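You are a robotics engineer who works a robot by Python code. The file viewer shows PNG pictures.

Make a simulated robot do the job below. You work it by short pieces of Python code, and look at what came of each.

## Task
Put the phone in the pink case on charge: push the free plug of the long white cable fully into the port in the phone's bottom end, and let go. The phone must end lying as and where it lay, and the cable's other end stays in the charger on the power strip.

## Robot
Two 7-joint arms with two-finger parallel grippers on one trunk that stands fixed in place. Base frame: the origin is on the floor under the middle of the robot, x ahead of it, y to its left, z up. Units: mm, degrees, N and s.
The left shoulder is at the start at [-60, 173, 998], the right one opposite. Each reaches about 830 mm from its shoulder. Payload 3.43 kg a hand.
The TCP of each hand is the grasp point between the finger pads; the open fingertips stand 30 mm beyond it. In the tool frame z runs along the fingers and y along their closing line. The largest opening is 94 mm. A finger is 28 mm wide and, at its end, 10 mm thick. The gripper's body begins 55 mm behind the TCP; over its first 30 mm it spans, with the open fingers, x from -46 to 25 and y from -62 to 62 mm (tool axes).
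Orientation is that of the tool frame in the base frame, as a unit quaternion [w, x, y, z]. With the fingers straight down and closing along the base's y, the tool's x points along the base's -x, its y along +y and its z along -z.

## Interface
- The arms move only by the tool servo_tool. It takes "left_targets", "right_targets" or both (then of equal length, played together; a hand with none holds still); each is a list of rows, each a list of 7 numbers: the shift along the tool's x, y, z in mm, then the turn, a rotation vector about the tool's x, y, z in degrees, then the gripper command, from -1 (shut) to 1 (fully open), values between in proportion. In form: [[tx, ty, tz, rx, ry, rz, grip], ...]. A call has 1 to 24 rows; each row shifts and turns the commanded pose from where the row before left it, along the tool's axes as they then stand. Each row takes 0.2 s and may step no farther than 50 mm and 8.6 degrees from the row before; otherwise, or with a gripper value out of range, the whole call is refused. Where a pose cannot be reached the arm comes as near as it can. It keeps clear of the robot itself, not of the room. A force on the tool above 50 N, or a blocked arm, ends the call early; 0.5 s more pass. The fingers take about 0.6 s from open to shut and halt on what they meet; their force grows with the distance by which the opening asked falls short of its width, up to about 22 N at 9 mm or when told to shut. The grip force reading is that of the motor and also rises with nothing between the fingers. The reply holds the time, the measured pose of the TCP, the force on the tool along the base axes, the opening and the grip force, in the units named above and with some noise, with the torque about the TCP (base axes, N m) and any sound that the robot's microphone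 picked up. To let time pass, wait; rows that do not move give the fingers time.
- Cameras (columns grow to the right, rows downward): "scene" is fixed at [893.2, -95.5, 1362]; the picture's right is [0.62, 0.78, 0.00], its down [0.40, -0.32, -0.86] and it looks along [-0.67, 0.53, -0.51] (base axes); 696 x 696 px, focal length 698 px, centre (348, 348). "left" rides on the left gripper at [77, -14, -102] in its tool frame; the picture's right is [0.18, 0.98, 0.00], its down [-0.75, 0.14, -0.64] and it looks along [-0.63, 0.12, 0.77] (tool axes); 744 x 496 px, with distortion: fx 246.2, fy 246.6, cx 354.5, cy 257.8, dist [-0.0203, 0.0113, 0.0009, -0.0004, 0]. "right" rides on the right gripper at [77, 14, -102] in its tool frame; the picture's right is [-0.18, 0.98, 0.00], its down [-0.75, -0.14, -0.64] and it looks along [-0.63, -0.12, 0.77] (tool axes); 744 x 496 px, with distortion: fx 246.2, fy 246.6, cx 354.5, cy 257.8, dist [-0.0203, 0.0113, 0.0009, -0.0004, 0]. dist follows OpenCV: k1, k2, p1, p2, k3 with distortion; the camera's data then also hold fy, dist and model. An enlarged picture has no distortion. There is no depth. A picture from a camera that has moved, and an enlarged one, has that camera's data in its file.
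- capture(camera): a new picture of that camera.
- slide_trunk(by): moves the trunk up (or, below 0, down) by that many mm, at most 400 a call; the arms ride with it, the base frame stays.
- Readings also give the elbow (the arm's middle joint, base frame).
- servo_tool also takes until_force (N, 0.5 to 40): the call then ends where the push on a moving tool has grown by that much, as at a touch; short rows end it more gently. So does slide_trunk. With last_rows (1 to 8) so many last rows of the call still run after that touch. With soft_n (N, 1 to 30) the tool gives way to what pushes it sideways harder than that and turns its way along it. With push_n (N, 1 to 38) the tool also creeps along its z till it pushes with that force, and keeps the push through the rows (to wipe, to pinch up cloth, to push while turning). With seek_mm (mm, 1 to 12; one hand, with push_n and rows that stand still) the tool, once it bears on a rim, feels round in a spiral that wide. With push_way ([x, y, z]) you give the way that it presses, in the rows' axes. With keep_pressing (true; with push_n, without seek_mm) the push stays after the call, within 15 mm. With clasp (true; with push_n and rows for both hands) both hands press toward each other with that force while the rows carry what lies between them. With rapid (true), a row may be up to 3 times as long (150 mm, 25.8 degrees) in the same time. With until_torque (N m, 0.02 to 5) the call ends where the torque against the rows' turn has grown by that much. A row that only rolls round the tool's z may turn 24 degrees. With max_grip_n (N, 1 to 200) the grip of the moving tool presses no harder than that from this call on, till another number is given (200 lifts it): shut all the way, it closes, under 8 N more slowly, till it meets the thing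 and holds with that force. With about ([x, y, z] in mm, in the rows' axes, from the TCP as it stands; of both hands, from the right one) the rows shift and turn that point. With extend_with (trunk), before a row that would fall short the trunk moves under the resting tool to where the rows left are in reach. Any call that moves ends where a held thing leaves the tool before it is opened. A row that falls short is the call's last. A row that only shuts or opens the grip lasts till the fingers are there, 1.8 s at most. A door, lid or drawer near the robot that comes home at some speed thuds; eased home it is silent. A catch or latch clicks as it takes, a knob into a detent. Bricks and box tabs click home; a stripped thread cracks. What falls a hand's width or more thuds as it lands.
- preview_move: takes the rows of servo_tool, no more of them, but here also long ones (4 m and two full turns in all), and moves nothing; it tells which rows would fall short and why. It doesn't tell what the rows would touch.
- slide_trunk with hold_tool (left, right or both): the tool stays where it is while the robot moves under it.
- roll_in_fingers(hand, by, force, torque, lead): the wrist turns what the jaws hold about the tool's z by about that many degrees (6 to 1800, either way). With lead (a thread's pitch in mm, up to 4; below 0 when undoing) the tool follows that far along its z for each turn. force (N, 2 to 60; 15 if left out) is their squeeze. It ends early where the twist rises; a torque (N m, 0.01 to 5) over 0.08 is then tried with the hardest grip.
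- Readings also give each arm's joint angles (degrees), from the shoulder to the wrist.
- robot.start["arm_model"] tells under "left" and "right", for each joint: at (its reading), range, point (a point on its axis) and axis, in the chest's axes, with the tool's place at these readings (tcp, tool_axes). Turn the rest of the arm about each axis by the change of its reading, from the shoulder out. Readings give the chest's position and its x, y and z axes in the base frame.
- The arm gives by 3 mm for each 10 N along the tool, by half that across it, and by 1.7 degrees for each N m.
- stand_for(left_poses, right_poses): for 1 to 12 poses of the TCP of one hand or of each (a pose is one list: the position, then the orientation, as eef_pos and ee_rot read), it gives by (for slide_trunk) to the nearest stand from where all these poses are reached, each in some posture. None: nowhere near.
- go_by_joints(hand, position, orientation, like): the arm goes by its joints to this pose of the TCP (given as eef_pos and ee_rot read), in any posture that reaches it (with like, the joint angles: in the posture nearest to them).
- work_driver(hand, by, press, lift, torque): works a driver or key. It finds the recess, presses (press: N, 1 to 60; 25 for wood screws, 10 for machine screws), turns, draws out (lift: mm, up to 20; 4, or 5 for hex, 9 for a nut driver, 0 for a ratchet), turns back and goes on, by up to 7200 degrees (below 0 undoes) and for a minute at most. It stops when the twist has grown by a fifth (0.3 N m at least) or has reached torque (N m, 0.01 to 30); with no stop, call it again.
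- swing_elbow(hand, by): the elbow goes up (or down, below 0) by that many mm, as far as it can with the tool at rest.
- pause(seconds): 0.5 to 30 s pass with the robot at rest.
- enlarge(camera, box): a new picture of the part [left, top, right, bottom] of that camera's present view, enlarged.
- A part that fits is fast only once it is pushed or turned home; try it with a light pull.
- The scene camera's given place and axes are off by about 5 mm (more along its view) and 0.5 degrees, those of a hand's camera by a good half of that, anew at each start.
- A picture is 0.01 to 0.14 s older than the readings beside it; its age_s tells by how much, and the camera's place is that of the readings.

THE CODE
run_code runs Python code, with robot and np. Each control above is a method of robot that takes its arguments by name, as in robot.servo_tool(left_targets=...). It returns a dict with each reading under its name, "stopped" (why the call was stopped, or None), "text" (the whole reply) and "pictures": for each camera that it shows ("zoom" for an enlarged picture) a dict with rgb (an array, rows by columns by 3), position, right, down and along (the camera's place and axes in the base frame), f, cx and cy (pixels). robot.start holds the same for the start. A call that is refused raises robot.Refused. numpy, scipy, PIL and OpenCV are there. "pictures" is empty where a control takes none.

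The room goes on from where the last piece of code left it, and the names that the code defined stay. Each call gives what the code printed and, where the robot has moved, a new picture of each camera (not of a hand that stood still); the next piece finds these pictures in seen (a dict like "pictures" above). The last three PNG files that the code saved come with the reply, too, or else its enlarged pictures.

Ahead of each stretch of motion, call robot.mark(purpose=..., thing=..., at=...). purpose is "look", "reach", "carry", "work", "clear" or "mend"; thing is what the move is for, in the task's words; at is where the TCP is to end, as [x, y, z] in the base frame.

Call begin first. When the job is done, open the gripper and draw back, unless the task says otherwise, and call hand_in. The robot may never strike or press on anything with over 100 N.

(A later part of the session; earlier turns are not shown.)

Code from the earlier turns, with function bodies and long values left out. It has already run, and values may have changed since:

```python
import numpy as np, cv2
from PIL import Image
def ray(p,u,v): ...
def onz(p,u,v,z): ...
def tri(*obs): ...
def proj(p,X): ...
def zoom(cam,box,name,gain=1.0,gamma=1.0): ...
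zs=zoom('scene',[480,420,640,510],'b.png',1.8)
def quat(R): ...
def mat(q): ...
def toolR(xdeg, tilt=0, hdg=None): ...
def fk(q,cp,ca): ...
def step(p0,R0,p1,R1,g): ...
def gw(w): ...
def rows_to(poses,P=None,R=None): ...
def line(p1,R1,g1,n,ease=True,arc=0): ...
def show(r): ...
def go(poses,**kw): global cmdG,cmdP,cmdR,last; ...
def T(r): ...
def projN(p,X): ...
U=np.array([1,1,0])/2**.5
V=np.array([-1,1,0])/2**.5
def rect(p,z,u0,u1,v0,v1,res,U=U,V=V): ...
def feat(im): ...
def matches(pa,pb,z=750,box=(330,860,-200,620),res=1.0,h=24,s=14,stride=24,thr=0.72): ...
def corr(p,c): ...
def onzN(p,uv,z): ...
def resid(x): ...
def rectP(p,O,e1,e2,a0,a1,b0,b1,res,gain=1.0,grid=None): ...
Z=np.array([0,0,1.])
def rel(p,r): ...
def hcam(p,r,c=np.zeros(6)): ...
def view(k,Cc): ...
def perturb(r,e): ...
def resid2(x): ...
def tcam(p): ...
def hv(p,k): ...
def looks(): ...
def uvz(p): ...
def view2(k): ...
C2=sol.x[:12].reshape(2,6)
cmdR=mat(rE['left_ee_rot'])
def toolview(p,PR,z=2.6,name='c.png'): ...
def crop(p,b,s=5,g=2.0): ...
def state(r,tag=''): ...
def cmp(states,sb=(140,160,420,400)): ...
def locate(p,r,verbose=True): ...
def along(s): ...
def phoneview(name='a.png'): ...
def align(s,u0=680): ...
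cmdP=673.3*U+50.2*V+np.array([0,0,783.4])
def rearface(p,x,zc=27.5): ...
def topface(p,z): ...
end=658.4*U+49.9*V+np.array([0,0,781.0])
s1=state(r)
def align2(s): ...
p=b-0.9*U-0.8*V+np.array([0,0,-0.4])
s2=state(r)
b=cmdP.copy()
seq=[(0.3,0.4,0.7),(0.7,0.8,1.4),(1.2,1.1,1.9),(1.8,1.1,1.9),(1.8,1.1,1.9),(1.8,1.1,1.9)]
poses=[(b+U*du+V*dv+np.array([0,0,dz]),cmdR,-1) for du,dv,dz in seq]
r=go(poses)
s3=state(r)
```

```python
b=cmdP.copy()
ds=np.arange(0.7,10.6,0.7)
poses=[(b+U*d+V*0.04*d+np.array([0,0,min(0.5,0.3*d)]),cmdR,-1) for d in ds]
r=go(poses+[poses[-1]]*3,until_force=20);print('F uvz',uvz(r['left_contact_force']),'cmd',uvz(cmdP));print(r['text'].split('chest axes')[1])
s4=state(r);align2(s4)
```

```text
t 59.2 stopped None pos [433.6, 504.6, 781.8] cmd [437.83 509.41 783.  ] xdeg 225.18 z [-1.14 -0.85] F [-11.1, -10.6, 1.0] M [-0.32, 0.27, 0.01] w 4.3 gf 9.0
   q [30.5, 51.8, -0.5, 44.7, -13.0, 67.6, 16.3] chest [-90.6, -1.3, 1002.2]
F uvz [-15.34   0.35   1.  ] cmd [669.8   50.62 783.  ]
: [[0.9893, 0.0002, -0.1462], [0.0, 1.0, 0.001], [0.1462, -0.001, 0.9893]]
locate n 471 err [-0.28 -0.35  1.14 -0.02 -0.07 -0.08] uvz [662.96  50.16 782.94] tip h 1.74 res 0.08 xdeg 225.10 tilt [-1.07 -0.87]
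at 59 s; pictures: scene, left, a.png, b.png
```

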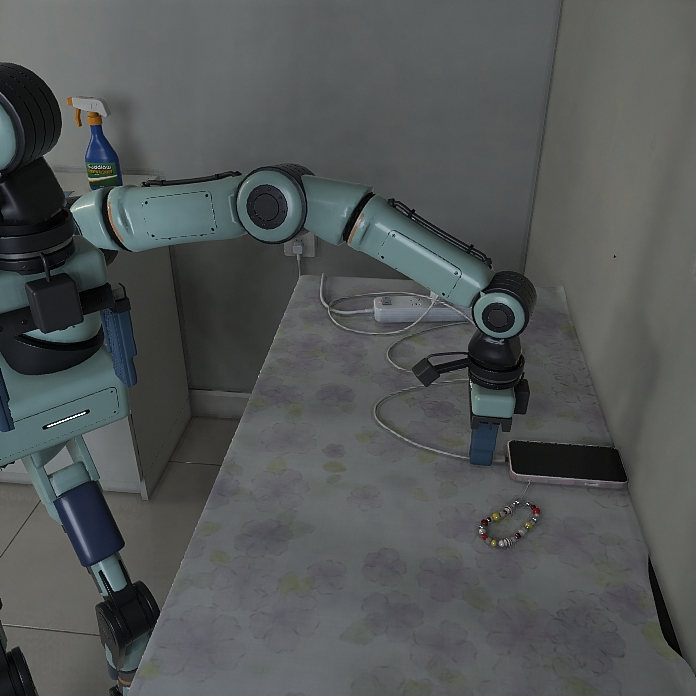

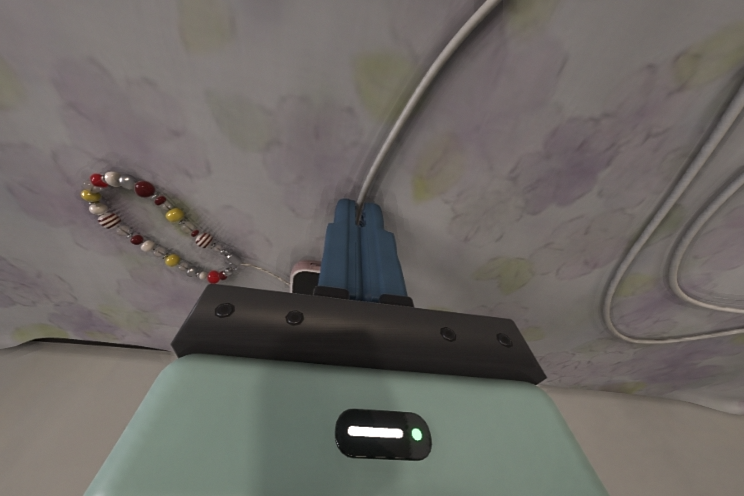

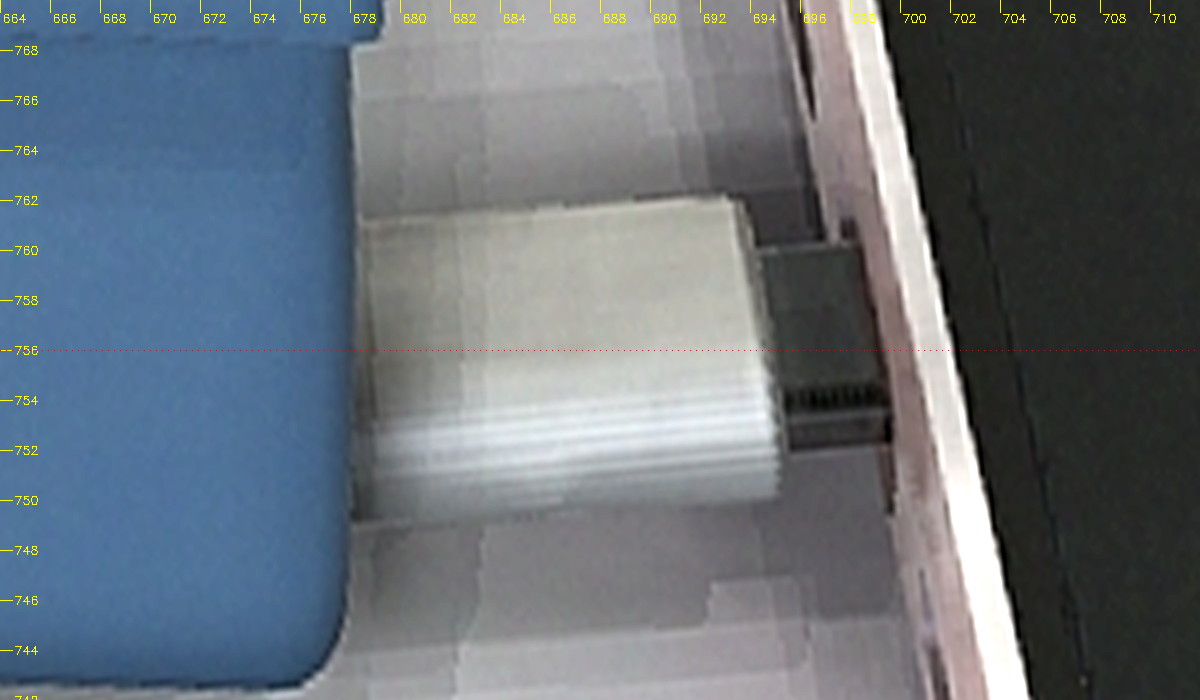

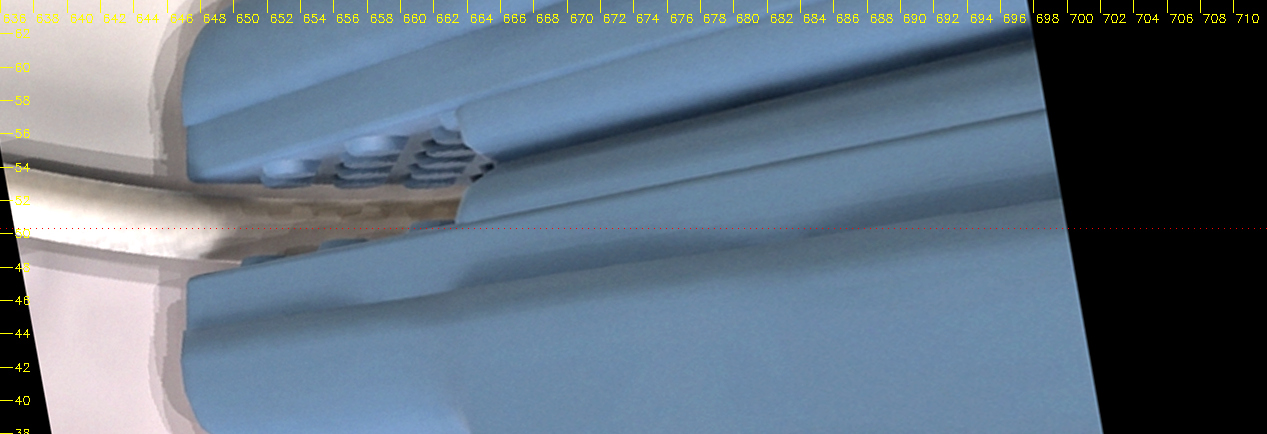

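```python
b=cmdP.copy()
seq=[(0.1,0.1,0.4),(0.3,0.2,0.8),(0.6,0.3,1.2),(1.0,0.3,1.4),(1.5,0.35,1.5),(2.0,0.4,1.55),(2.5,0.45,1.6),(3.0,0.5,1.65)]
poses=[(b+U*du+V*dv+np.array([0,0,dz]),cmdR,-1) for du,dv,dz in seq]
r=go(poses+[poses[-1]]*3);print('F uvz',uvz(r['left_contact_force']),'cmd',uvz(cmdP));print(r['text'].split('chest axes')[1])
s5=state(r);align2(s5)
```

```text
t 61.5 stopped None pos [435.4, 508.2, 782.7] cmd [439.59 511.89 784.65] xdeg 225.03 z [-1.2  -0.99] F [-12.1, -12.5, 0.1] M [-0.36, 0.33, -0.01] w 4.3 gf 8.9
   q [30.7, 53.2, -0.4, 41.6, -12.9, 69.4, 15.8] chest [-90.6, -1.3, 1002.2]
F uvz [-17.39  -0.28   0.1 ] cmd [672.8   51.12 784.65]
: [[0.9893, 0.0002, -0.1462], [0.0, 1.0, 0.0011], [0.1462, -0.0011, 0.9893]]
heard: snap
locate n 450 err [ 0.57 -0.97  1.21 -0.02 -0.01  0.04] uvz [666.95  50.39 783.91] tip h 2.71 res 0.07 xdeg 225.07 tilt [-1.19 -1.01]
at 62 s; pictures: scene, left, a.png, b.png
```

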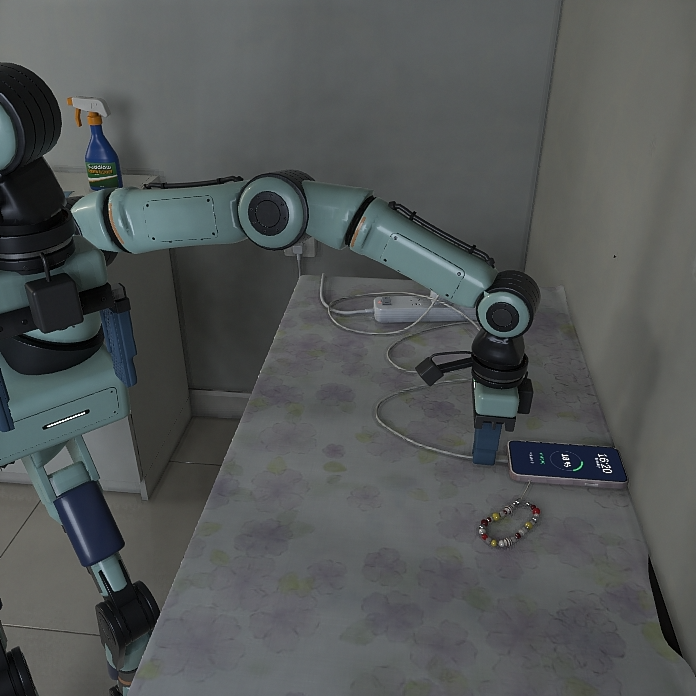

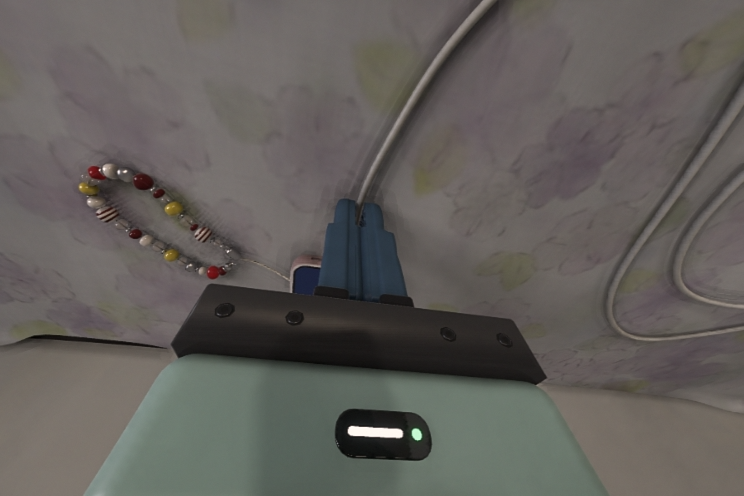

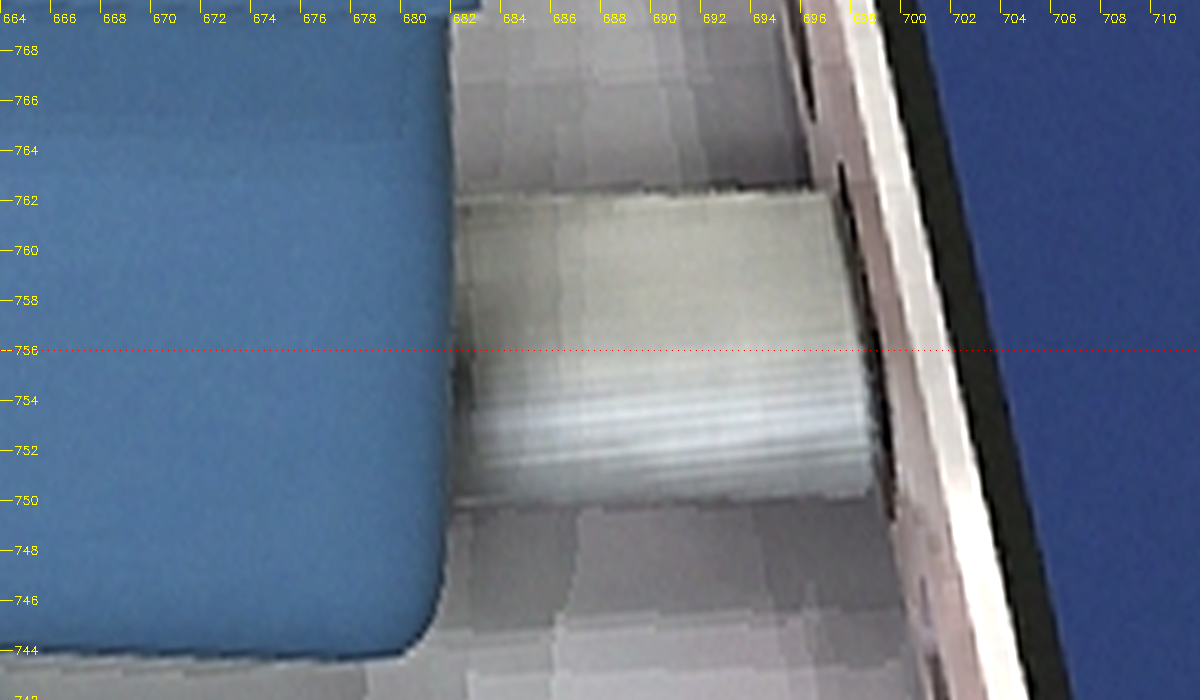

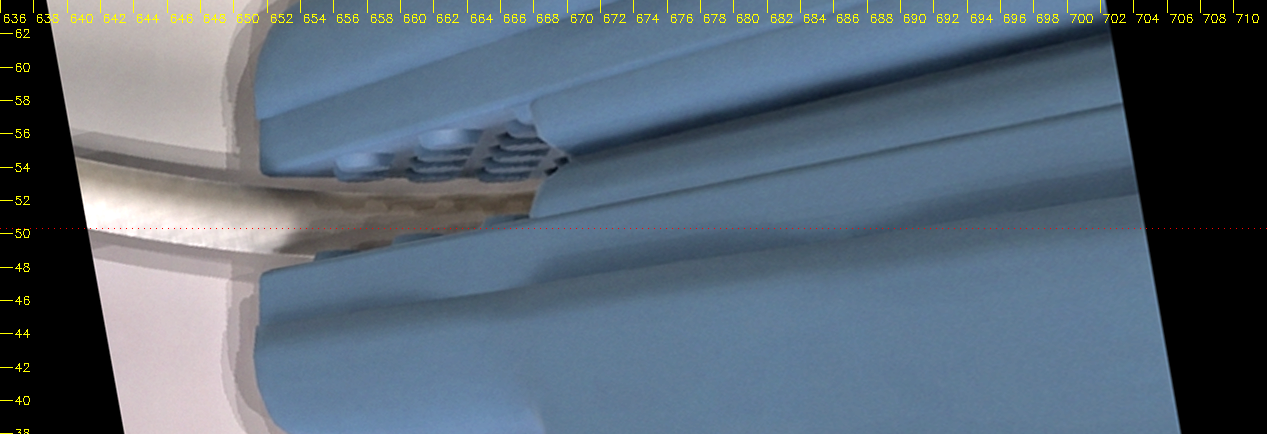

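```python
b=cmdP.copy()
poses=[(b+U*d+V*0.05*d+np.array([0,0,0.1*d]),cmdR,-1) for d in (0.6,1.2,1.8)]
r=go(poses+[poses[-1]]*3);print('F uvz',uvz(r['left_contact_force']),'cmd',uvz(cmdP));print(r['text'].split('chest axes')[1])
s6=state(r);align2(s6)
zoom('scene',[490,410,640,510],'b.png',1.6);
```

```text
t 62.8 stopped None pos [435.6, 508.3, 783.1] cmd [440.8  513.23 784.83] xdeg 225.03 z [-1.37 -1.19] F [-13.6, -15.2, 0.5] M [-0.38, 0.39, -0.03] w 4.3 gf 8.9
   q [30.7, 53.7, -0.3, 40.4, -12.8, 70.4, 15.6] chest [-90.8, -1.4, 1002.2]
F uvz [-20.36  -1.13   0.5 ] cmd [674.6   51.21 784.83]
: [[0.9893, 0.0002, -0.1461], [0.0, 1.0, 0.0012], [0.1461, -0.0012, 0.9893]]
locate n 448 err [ 0.65 -0.91  1.09 -0.02  0.07  0.04] uvz [667.26  50.31 784.19] tip h 2.99 res 0.08 xdeg 225.07 tilt [-1.43 -1.21]
at 63 s; pictures: scene, a.png, b.png
```

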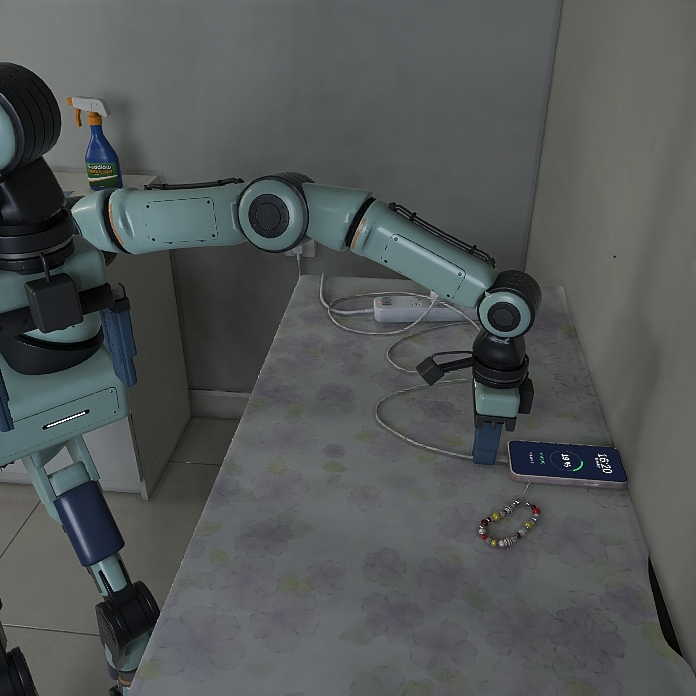

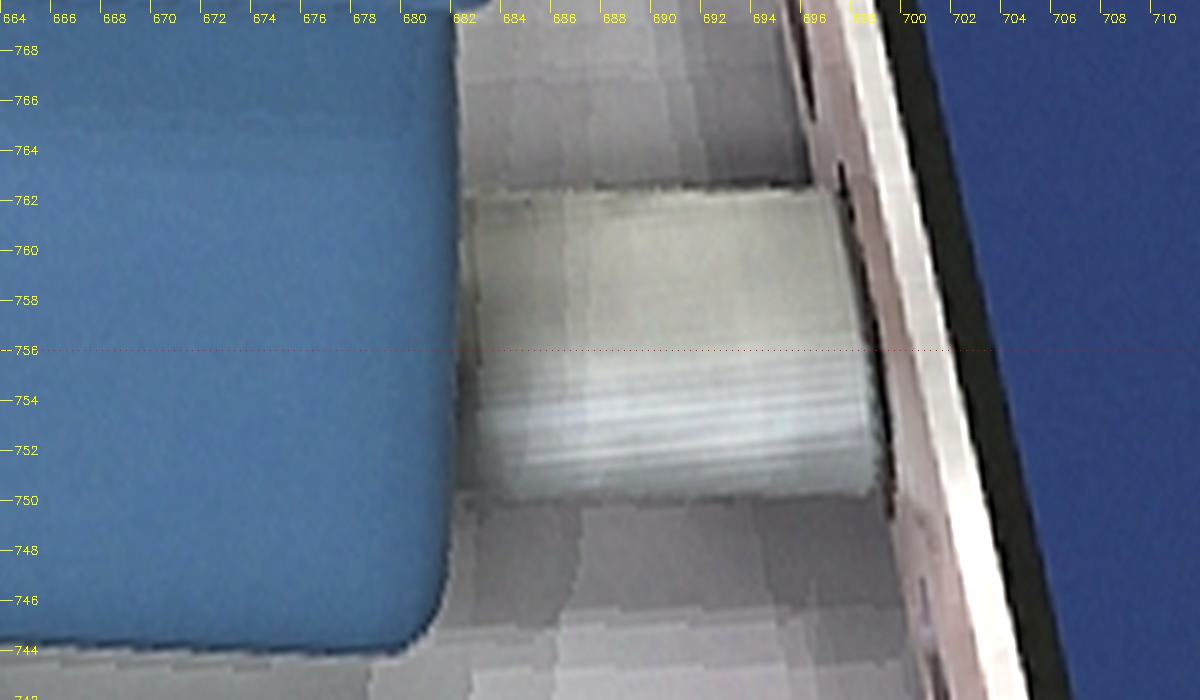

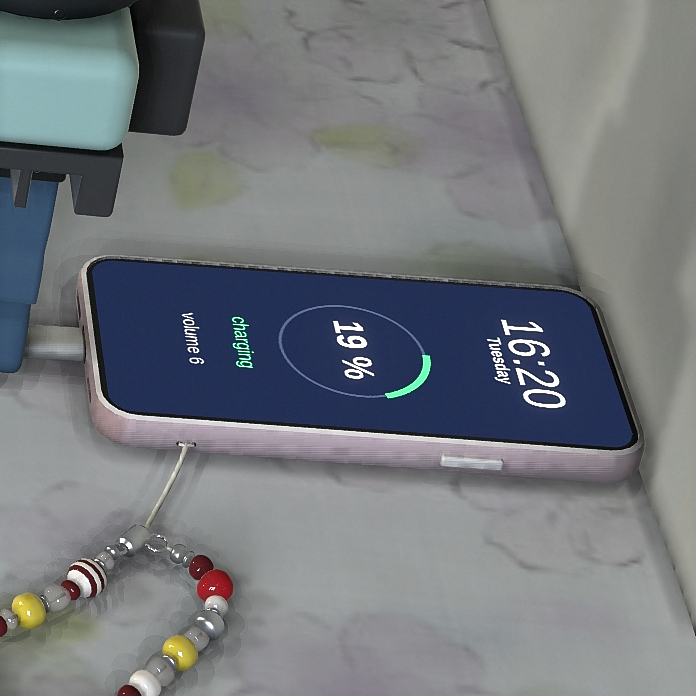

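```python
pts=[(672.0,50.9,784.3),(668.8,50.4,783.6),(666.0,50.1,783.0),(664.0,50.0,782.7),(662.0,50.0,782.6),(660.0,50.0,782.6),(658.2,50.0,782.6),(656.7,50.0,782.6),(655.8,50.0,782.6),(655.8,50.0,782.6)]
poses=[(u*U+v*V+np.array([0,0,z]),cmdR,-1) for u,v,z in pts]
robot.mark(purpose='carry',thing='phone in the pink case',at=[float(a) for a in poses[-1][0]])
r=go(poses);print('F uvz',uvz(r['left_contact_force']),'cmd',uvz(cmdP));print(r['text'].split('chest axes')[1])
s7=state(r)
def pv2():
    z=robot.enlarge(camera='scene',box=[480,420,640,510])['pictures']['zoom']
    ims=[rect(corr(p,C2[0]),762.0,660,860,0,100,0.15) for p in (zs,z)]
    g=np.dstack([ims[0].mean(2),ims[1].mean(2),ims[1].mean(2)])
    Image.fromarray(np.clip(np.vstack([g,ims[1]])*1.7,0,255).astype(np.uint8)).save('c.png')
    for im in ims:
        g=cv2.GaussianBlur(im.min(2).astype(np.float32),(0,0),1.5)
        xl=np.mean([150+np.argmin(np.diff(g[r_,150:330])) for r_ in range(200,480)])
        cols=np.arange(450,1000);yb=[540+np.argmax(np.diff(g[540:600,c])) for c in cols];a=np.polyfit(cols,yb,1)
        print('u %.2f v %.2f yaw %.2f'%(660+xl*.15,100-np.polyval(a,xl)*.15,-np.degrees(np.arctan(a[0]))))
align2(s7);pv2()
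```

```text
t 64.9 stopped None pos [429.4, 500.1, 782.7] cmd [428.37 499.08 782.6 ] xdeg 225.28 z [-0.04  0.11] F [0.0, 0.8, 0.8] M [0.05, -0.01, 0.01] w 4.3 gf 9.5
   q [29.9, 48.1, -1.1, 52.3, -13.6, 62.5, 17.8] chest [-88.3, -0.2, 1001.8]
F uvz [0.57 0.57 0.8 ] cmd [655.8  50.  782.6]
: [[0.9891, 0.0, -0.1472], [0.0, 1.0, 0.0], [0.1472, 0.0, 0.9891]]
locate n 495 err [-0.17 -0.54  1.03  0.09  0.01 -0.06] uvz [656.75  49.73 783.73] tip h 2.53 res 0.08 xdeg 225.22 tilt [-0.05  0.19]
u 690.95 v 14.77 yaw -0.08
u 691.28 v 14.39 yaw 0.22
at 65 s; pictures: scene, left, a.png, b.png, c.png
```

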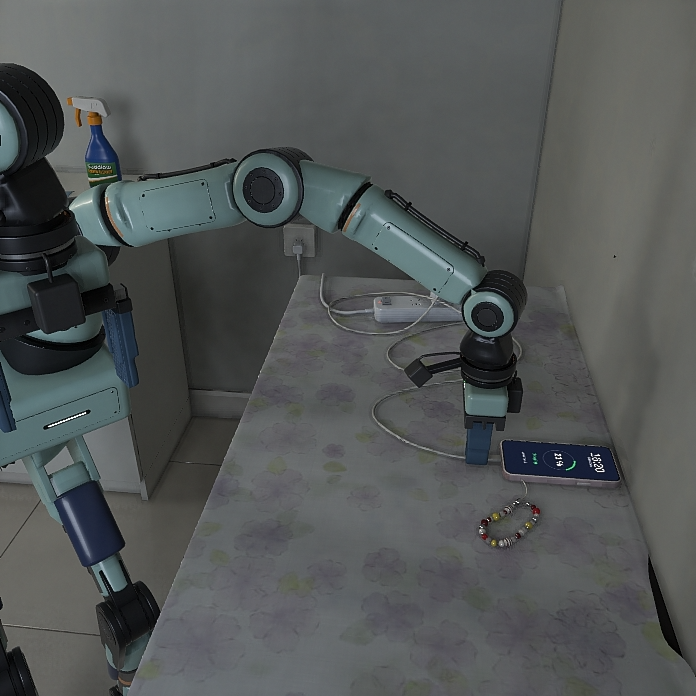

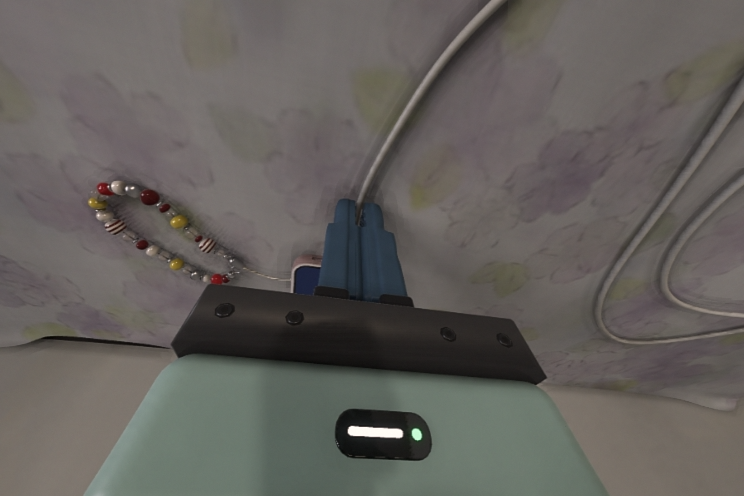

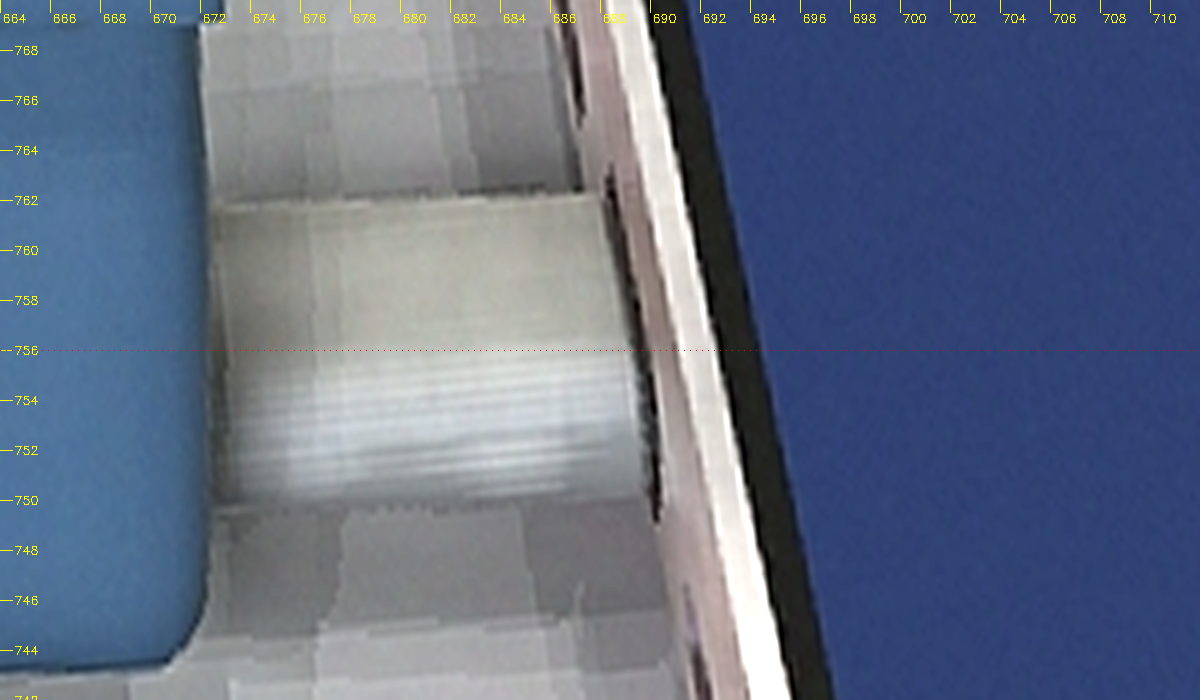

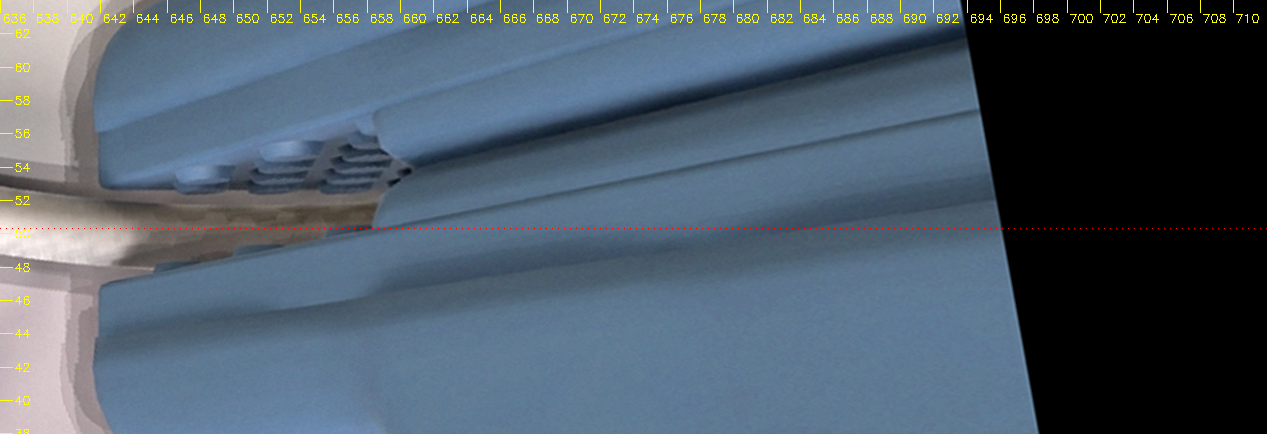

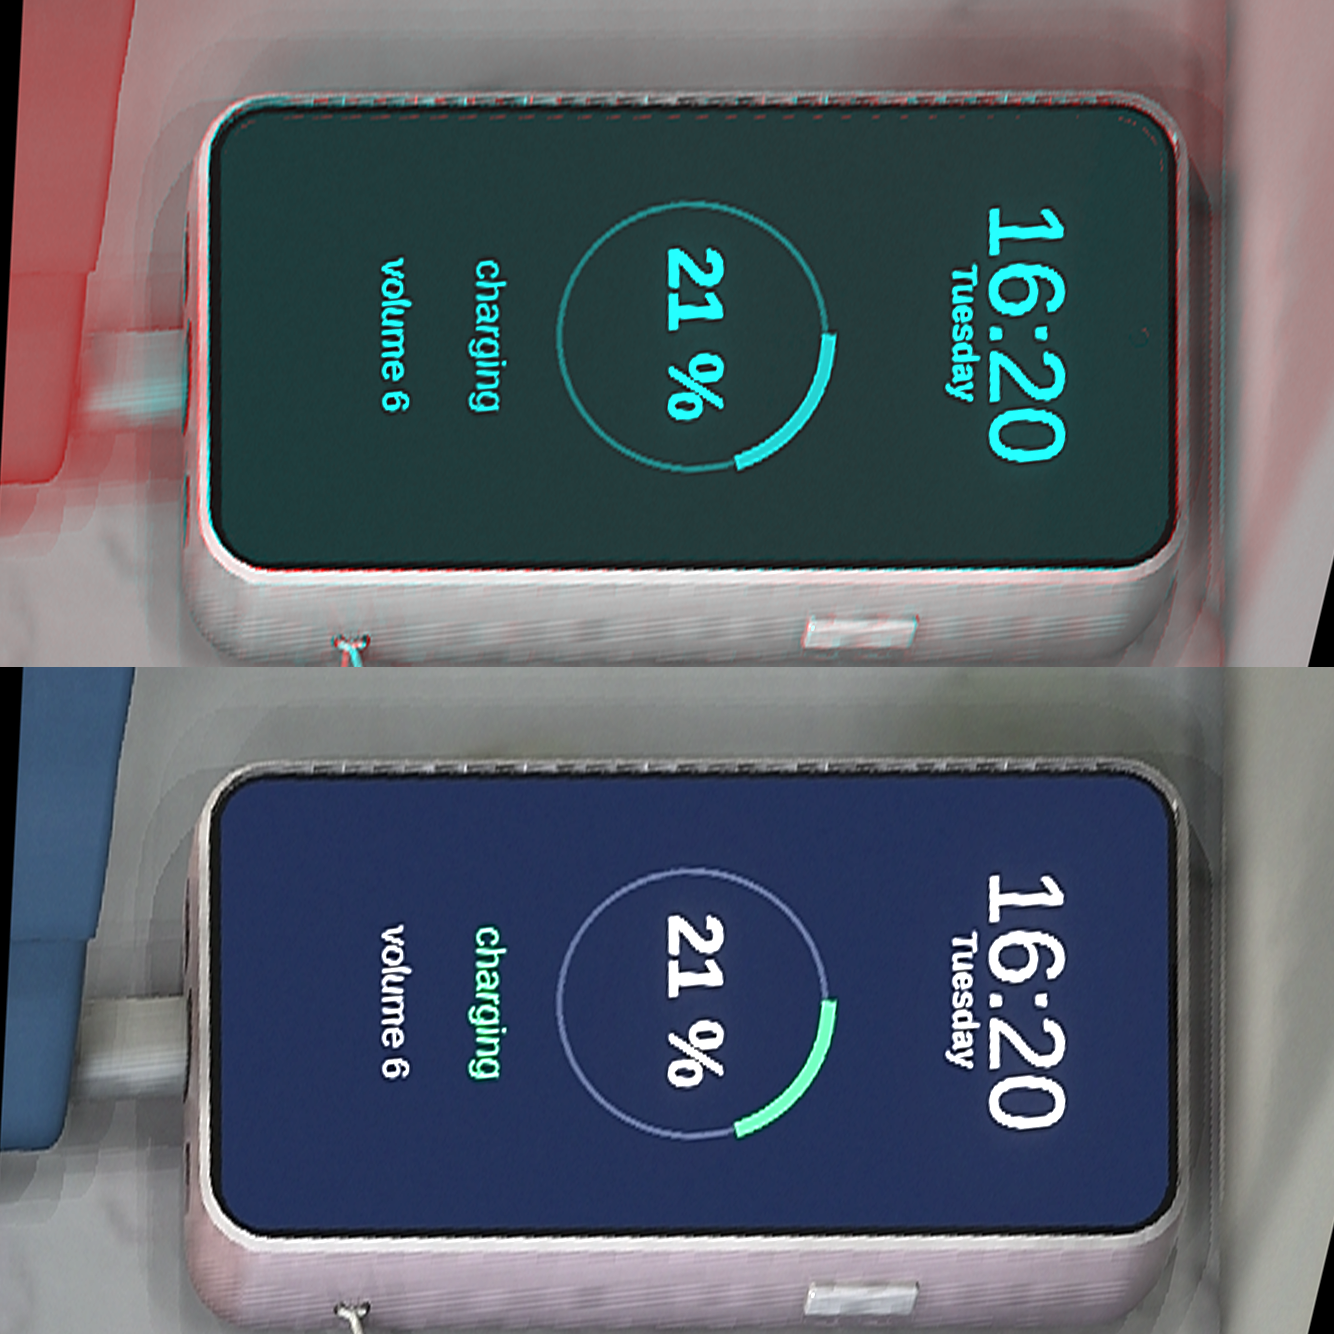

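```python
b=cmdP.copy()
seq=[(0,0,gw(16)),(0,1,gw(24)),(-1,8,gw(34)),(-4,24,gw(48)),(-12,50,gw(64)),(-24,78,gw(80)),(-38,102,1),(-50,118,1),(-56,125,1)]
poses=[(b+U*du+np.array([0,0,dz]),cmdR,g) for du,dz,g in seq]
robot.mark(purpose='clear',thing='free plug of the long white cable',at=[float(a) for a in poses[-1][0]])
r=go(poses,max_grip_n=200);print(r['text'].split('chest axes')[1])
pv2()
zoom('scene',[440,400,640,560],'a.png',1.6);zoom('scene',[300,230,550,480],'b.png',1.5)
zoom('left',[300,190,410,265],'c.png',1.5);
```

```text
t 67.4 stopped None pos [392.0, 461.4, 907.0] cmd [388.77 459.48 907.6 ] xdeg 225.28 z [-0.11 -0.04] F [-0.1, -0.5, -0.2] M [-0.02, -0.01, -0.01] w 94.2 gf 0.1
   q [24.7, 27.1, -1.9, 70.3, -14.3, 66.4, 21.4] chest [-88.3, -0.2, 1001.8]
: [[0.9891, 0.0, -0.1471], [0.0, 1.0, 0.0], [0.1471, 0.0, 0.9891]]
u 690.95 v 14.77 yaw -0.08
u 691.47 v 14.40 yaw 0.23
at 67 s; pictures: scene, left, a.png, b.png, c.png
```

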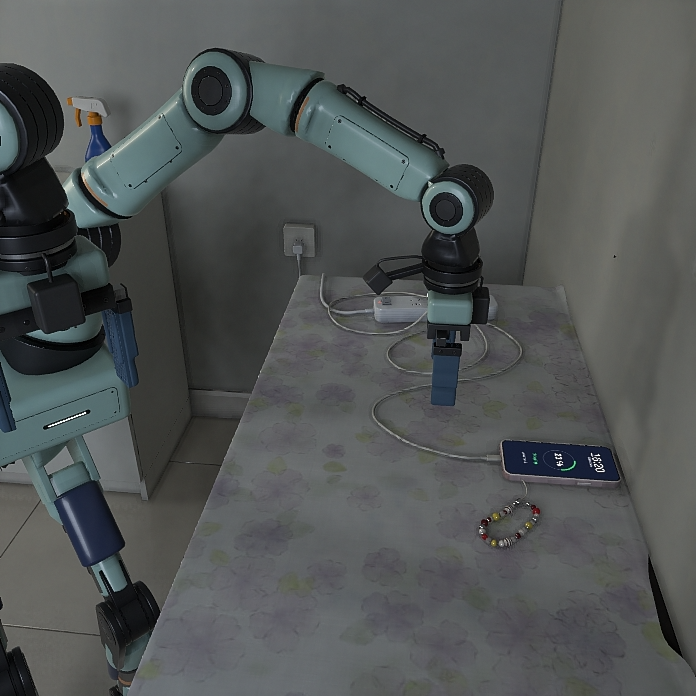

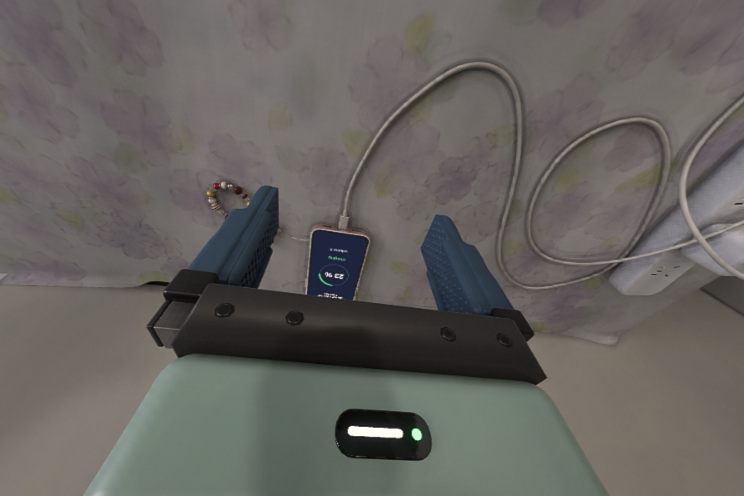

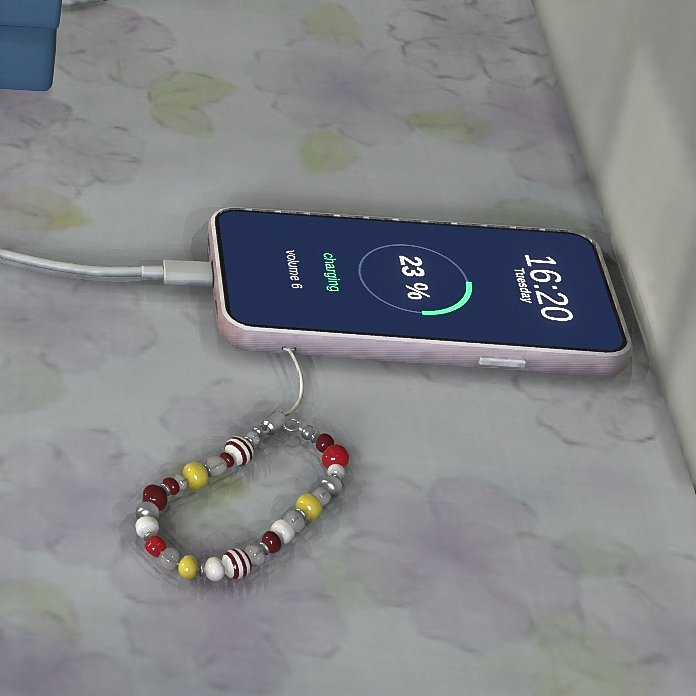

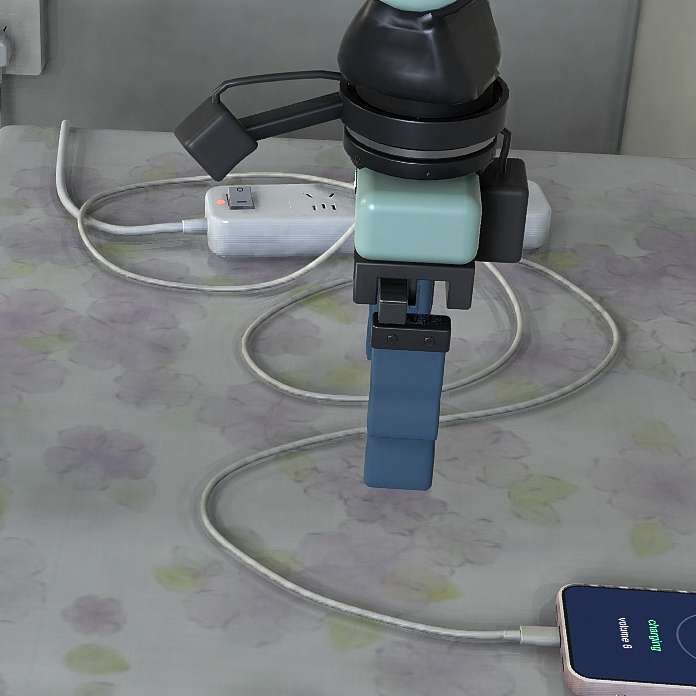

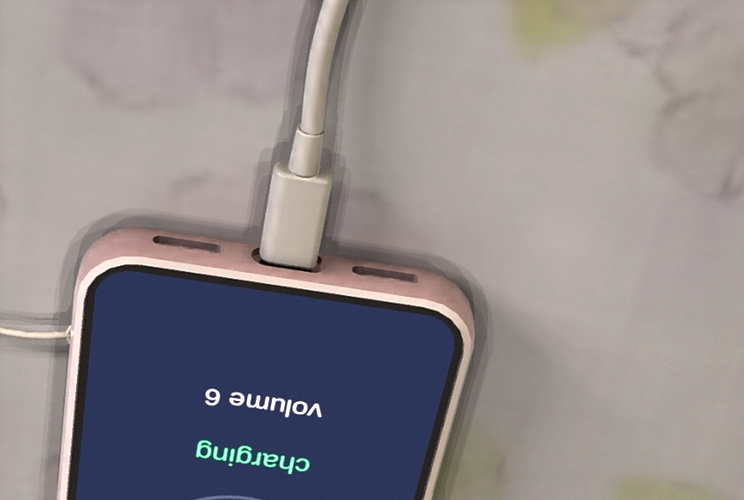

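Request:
hand_in()

```text
Handed in.
```

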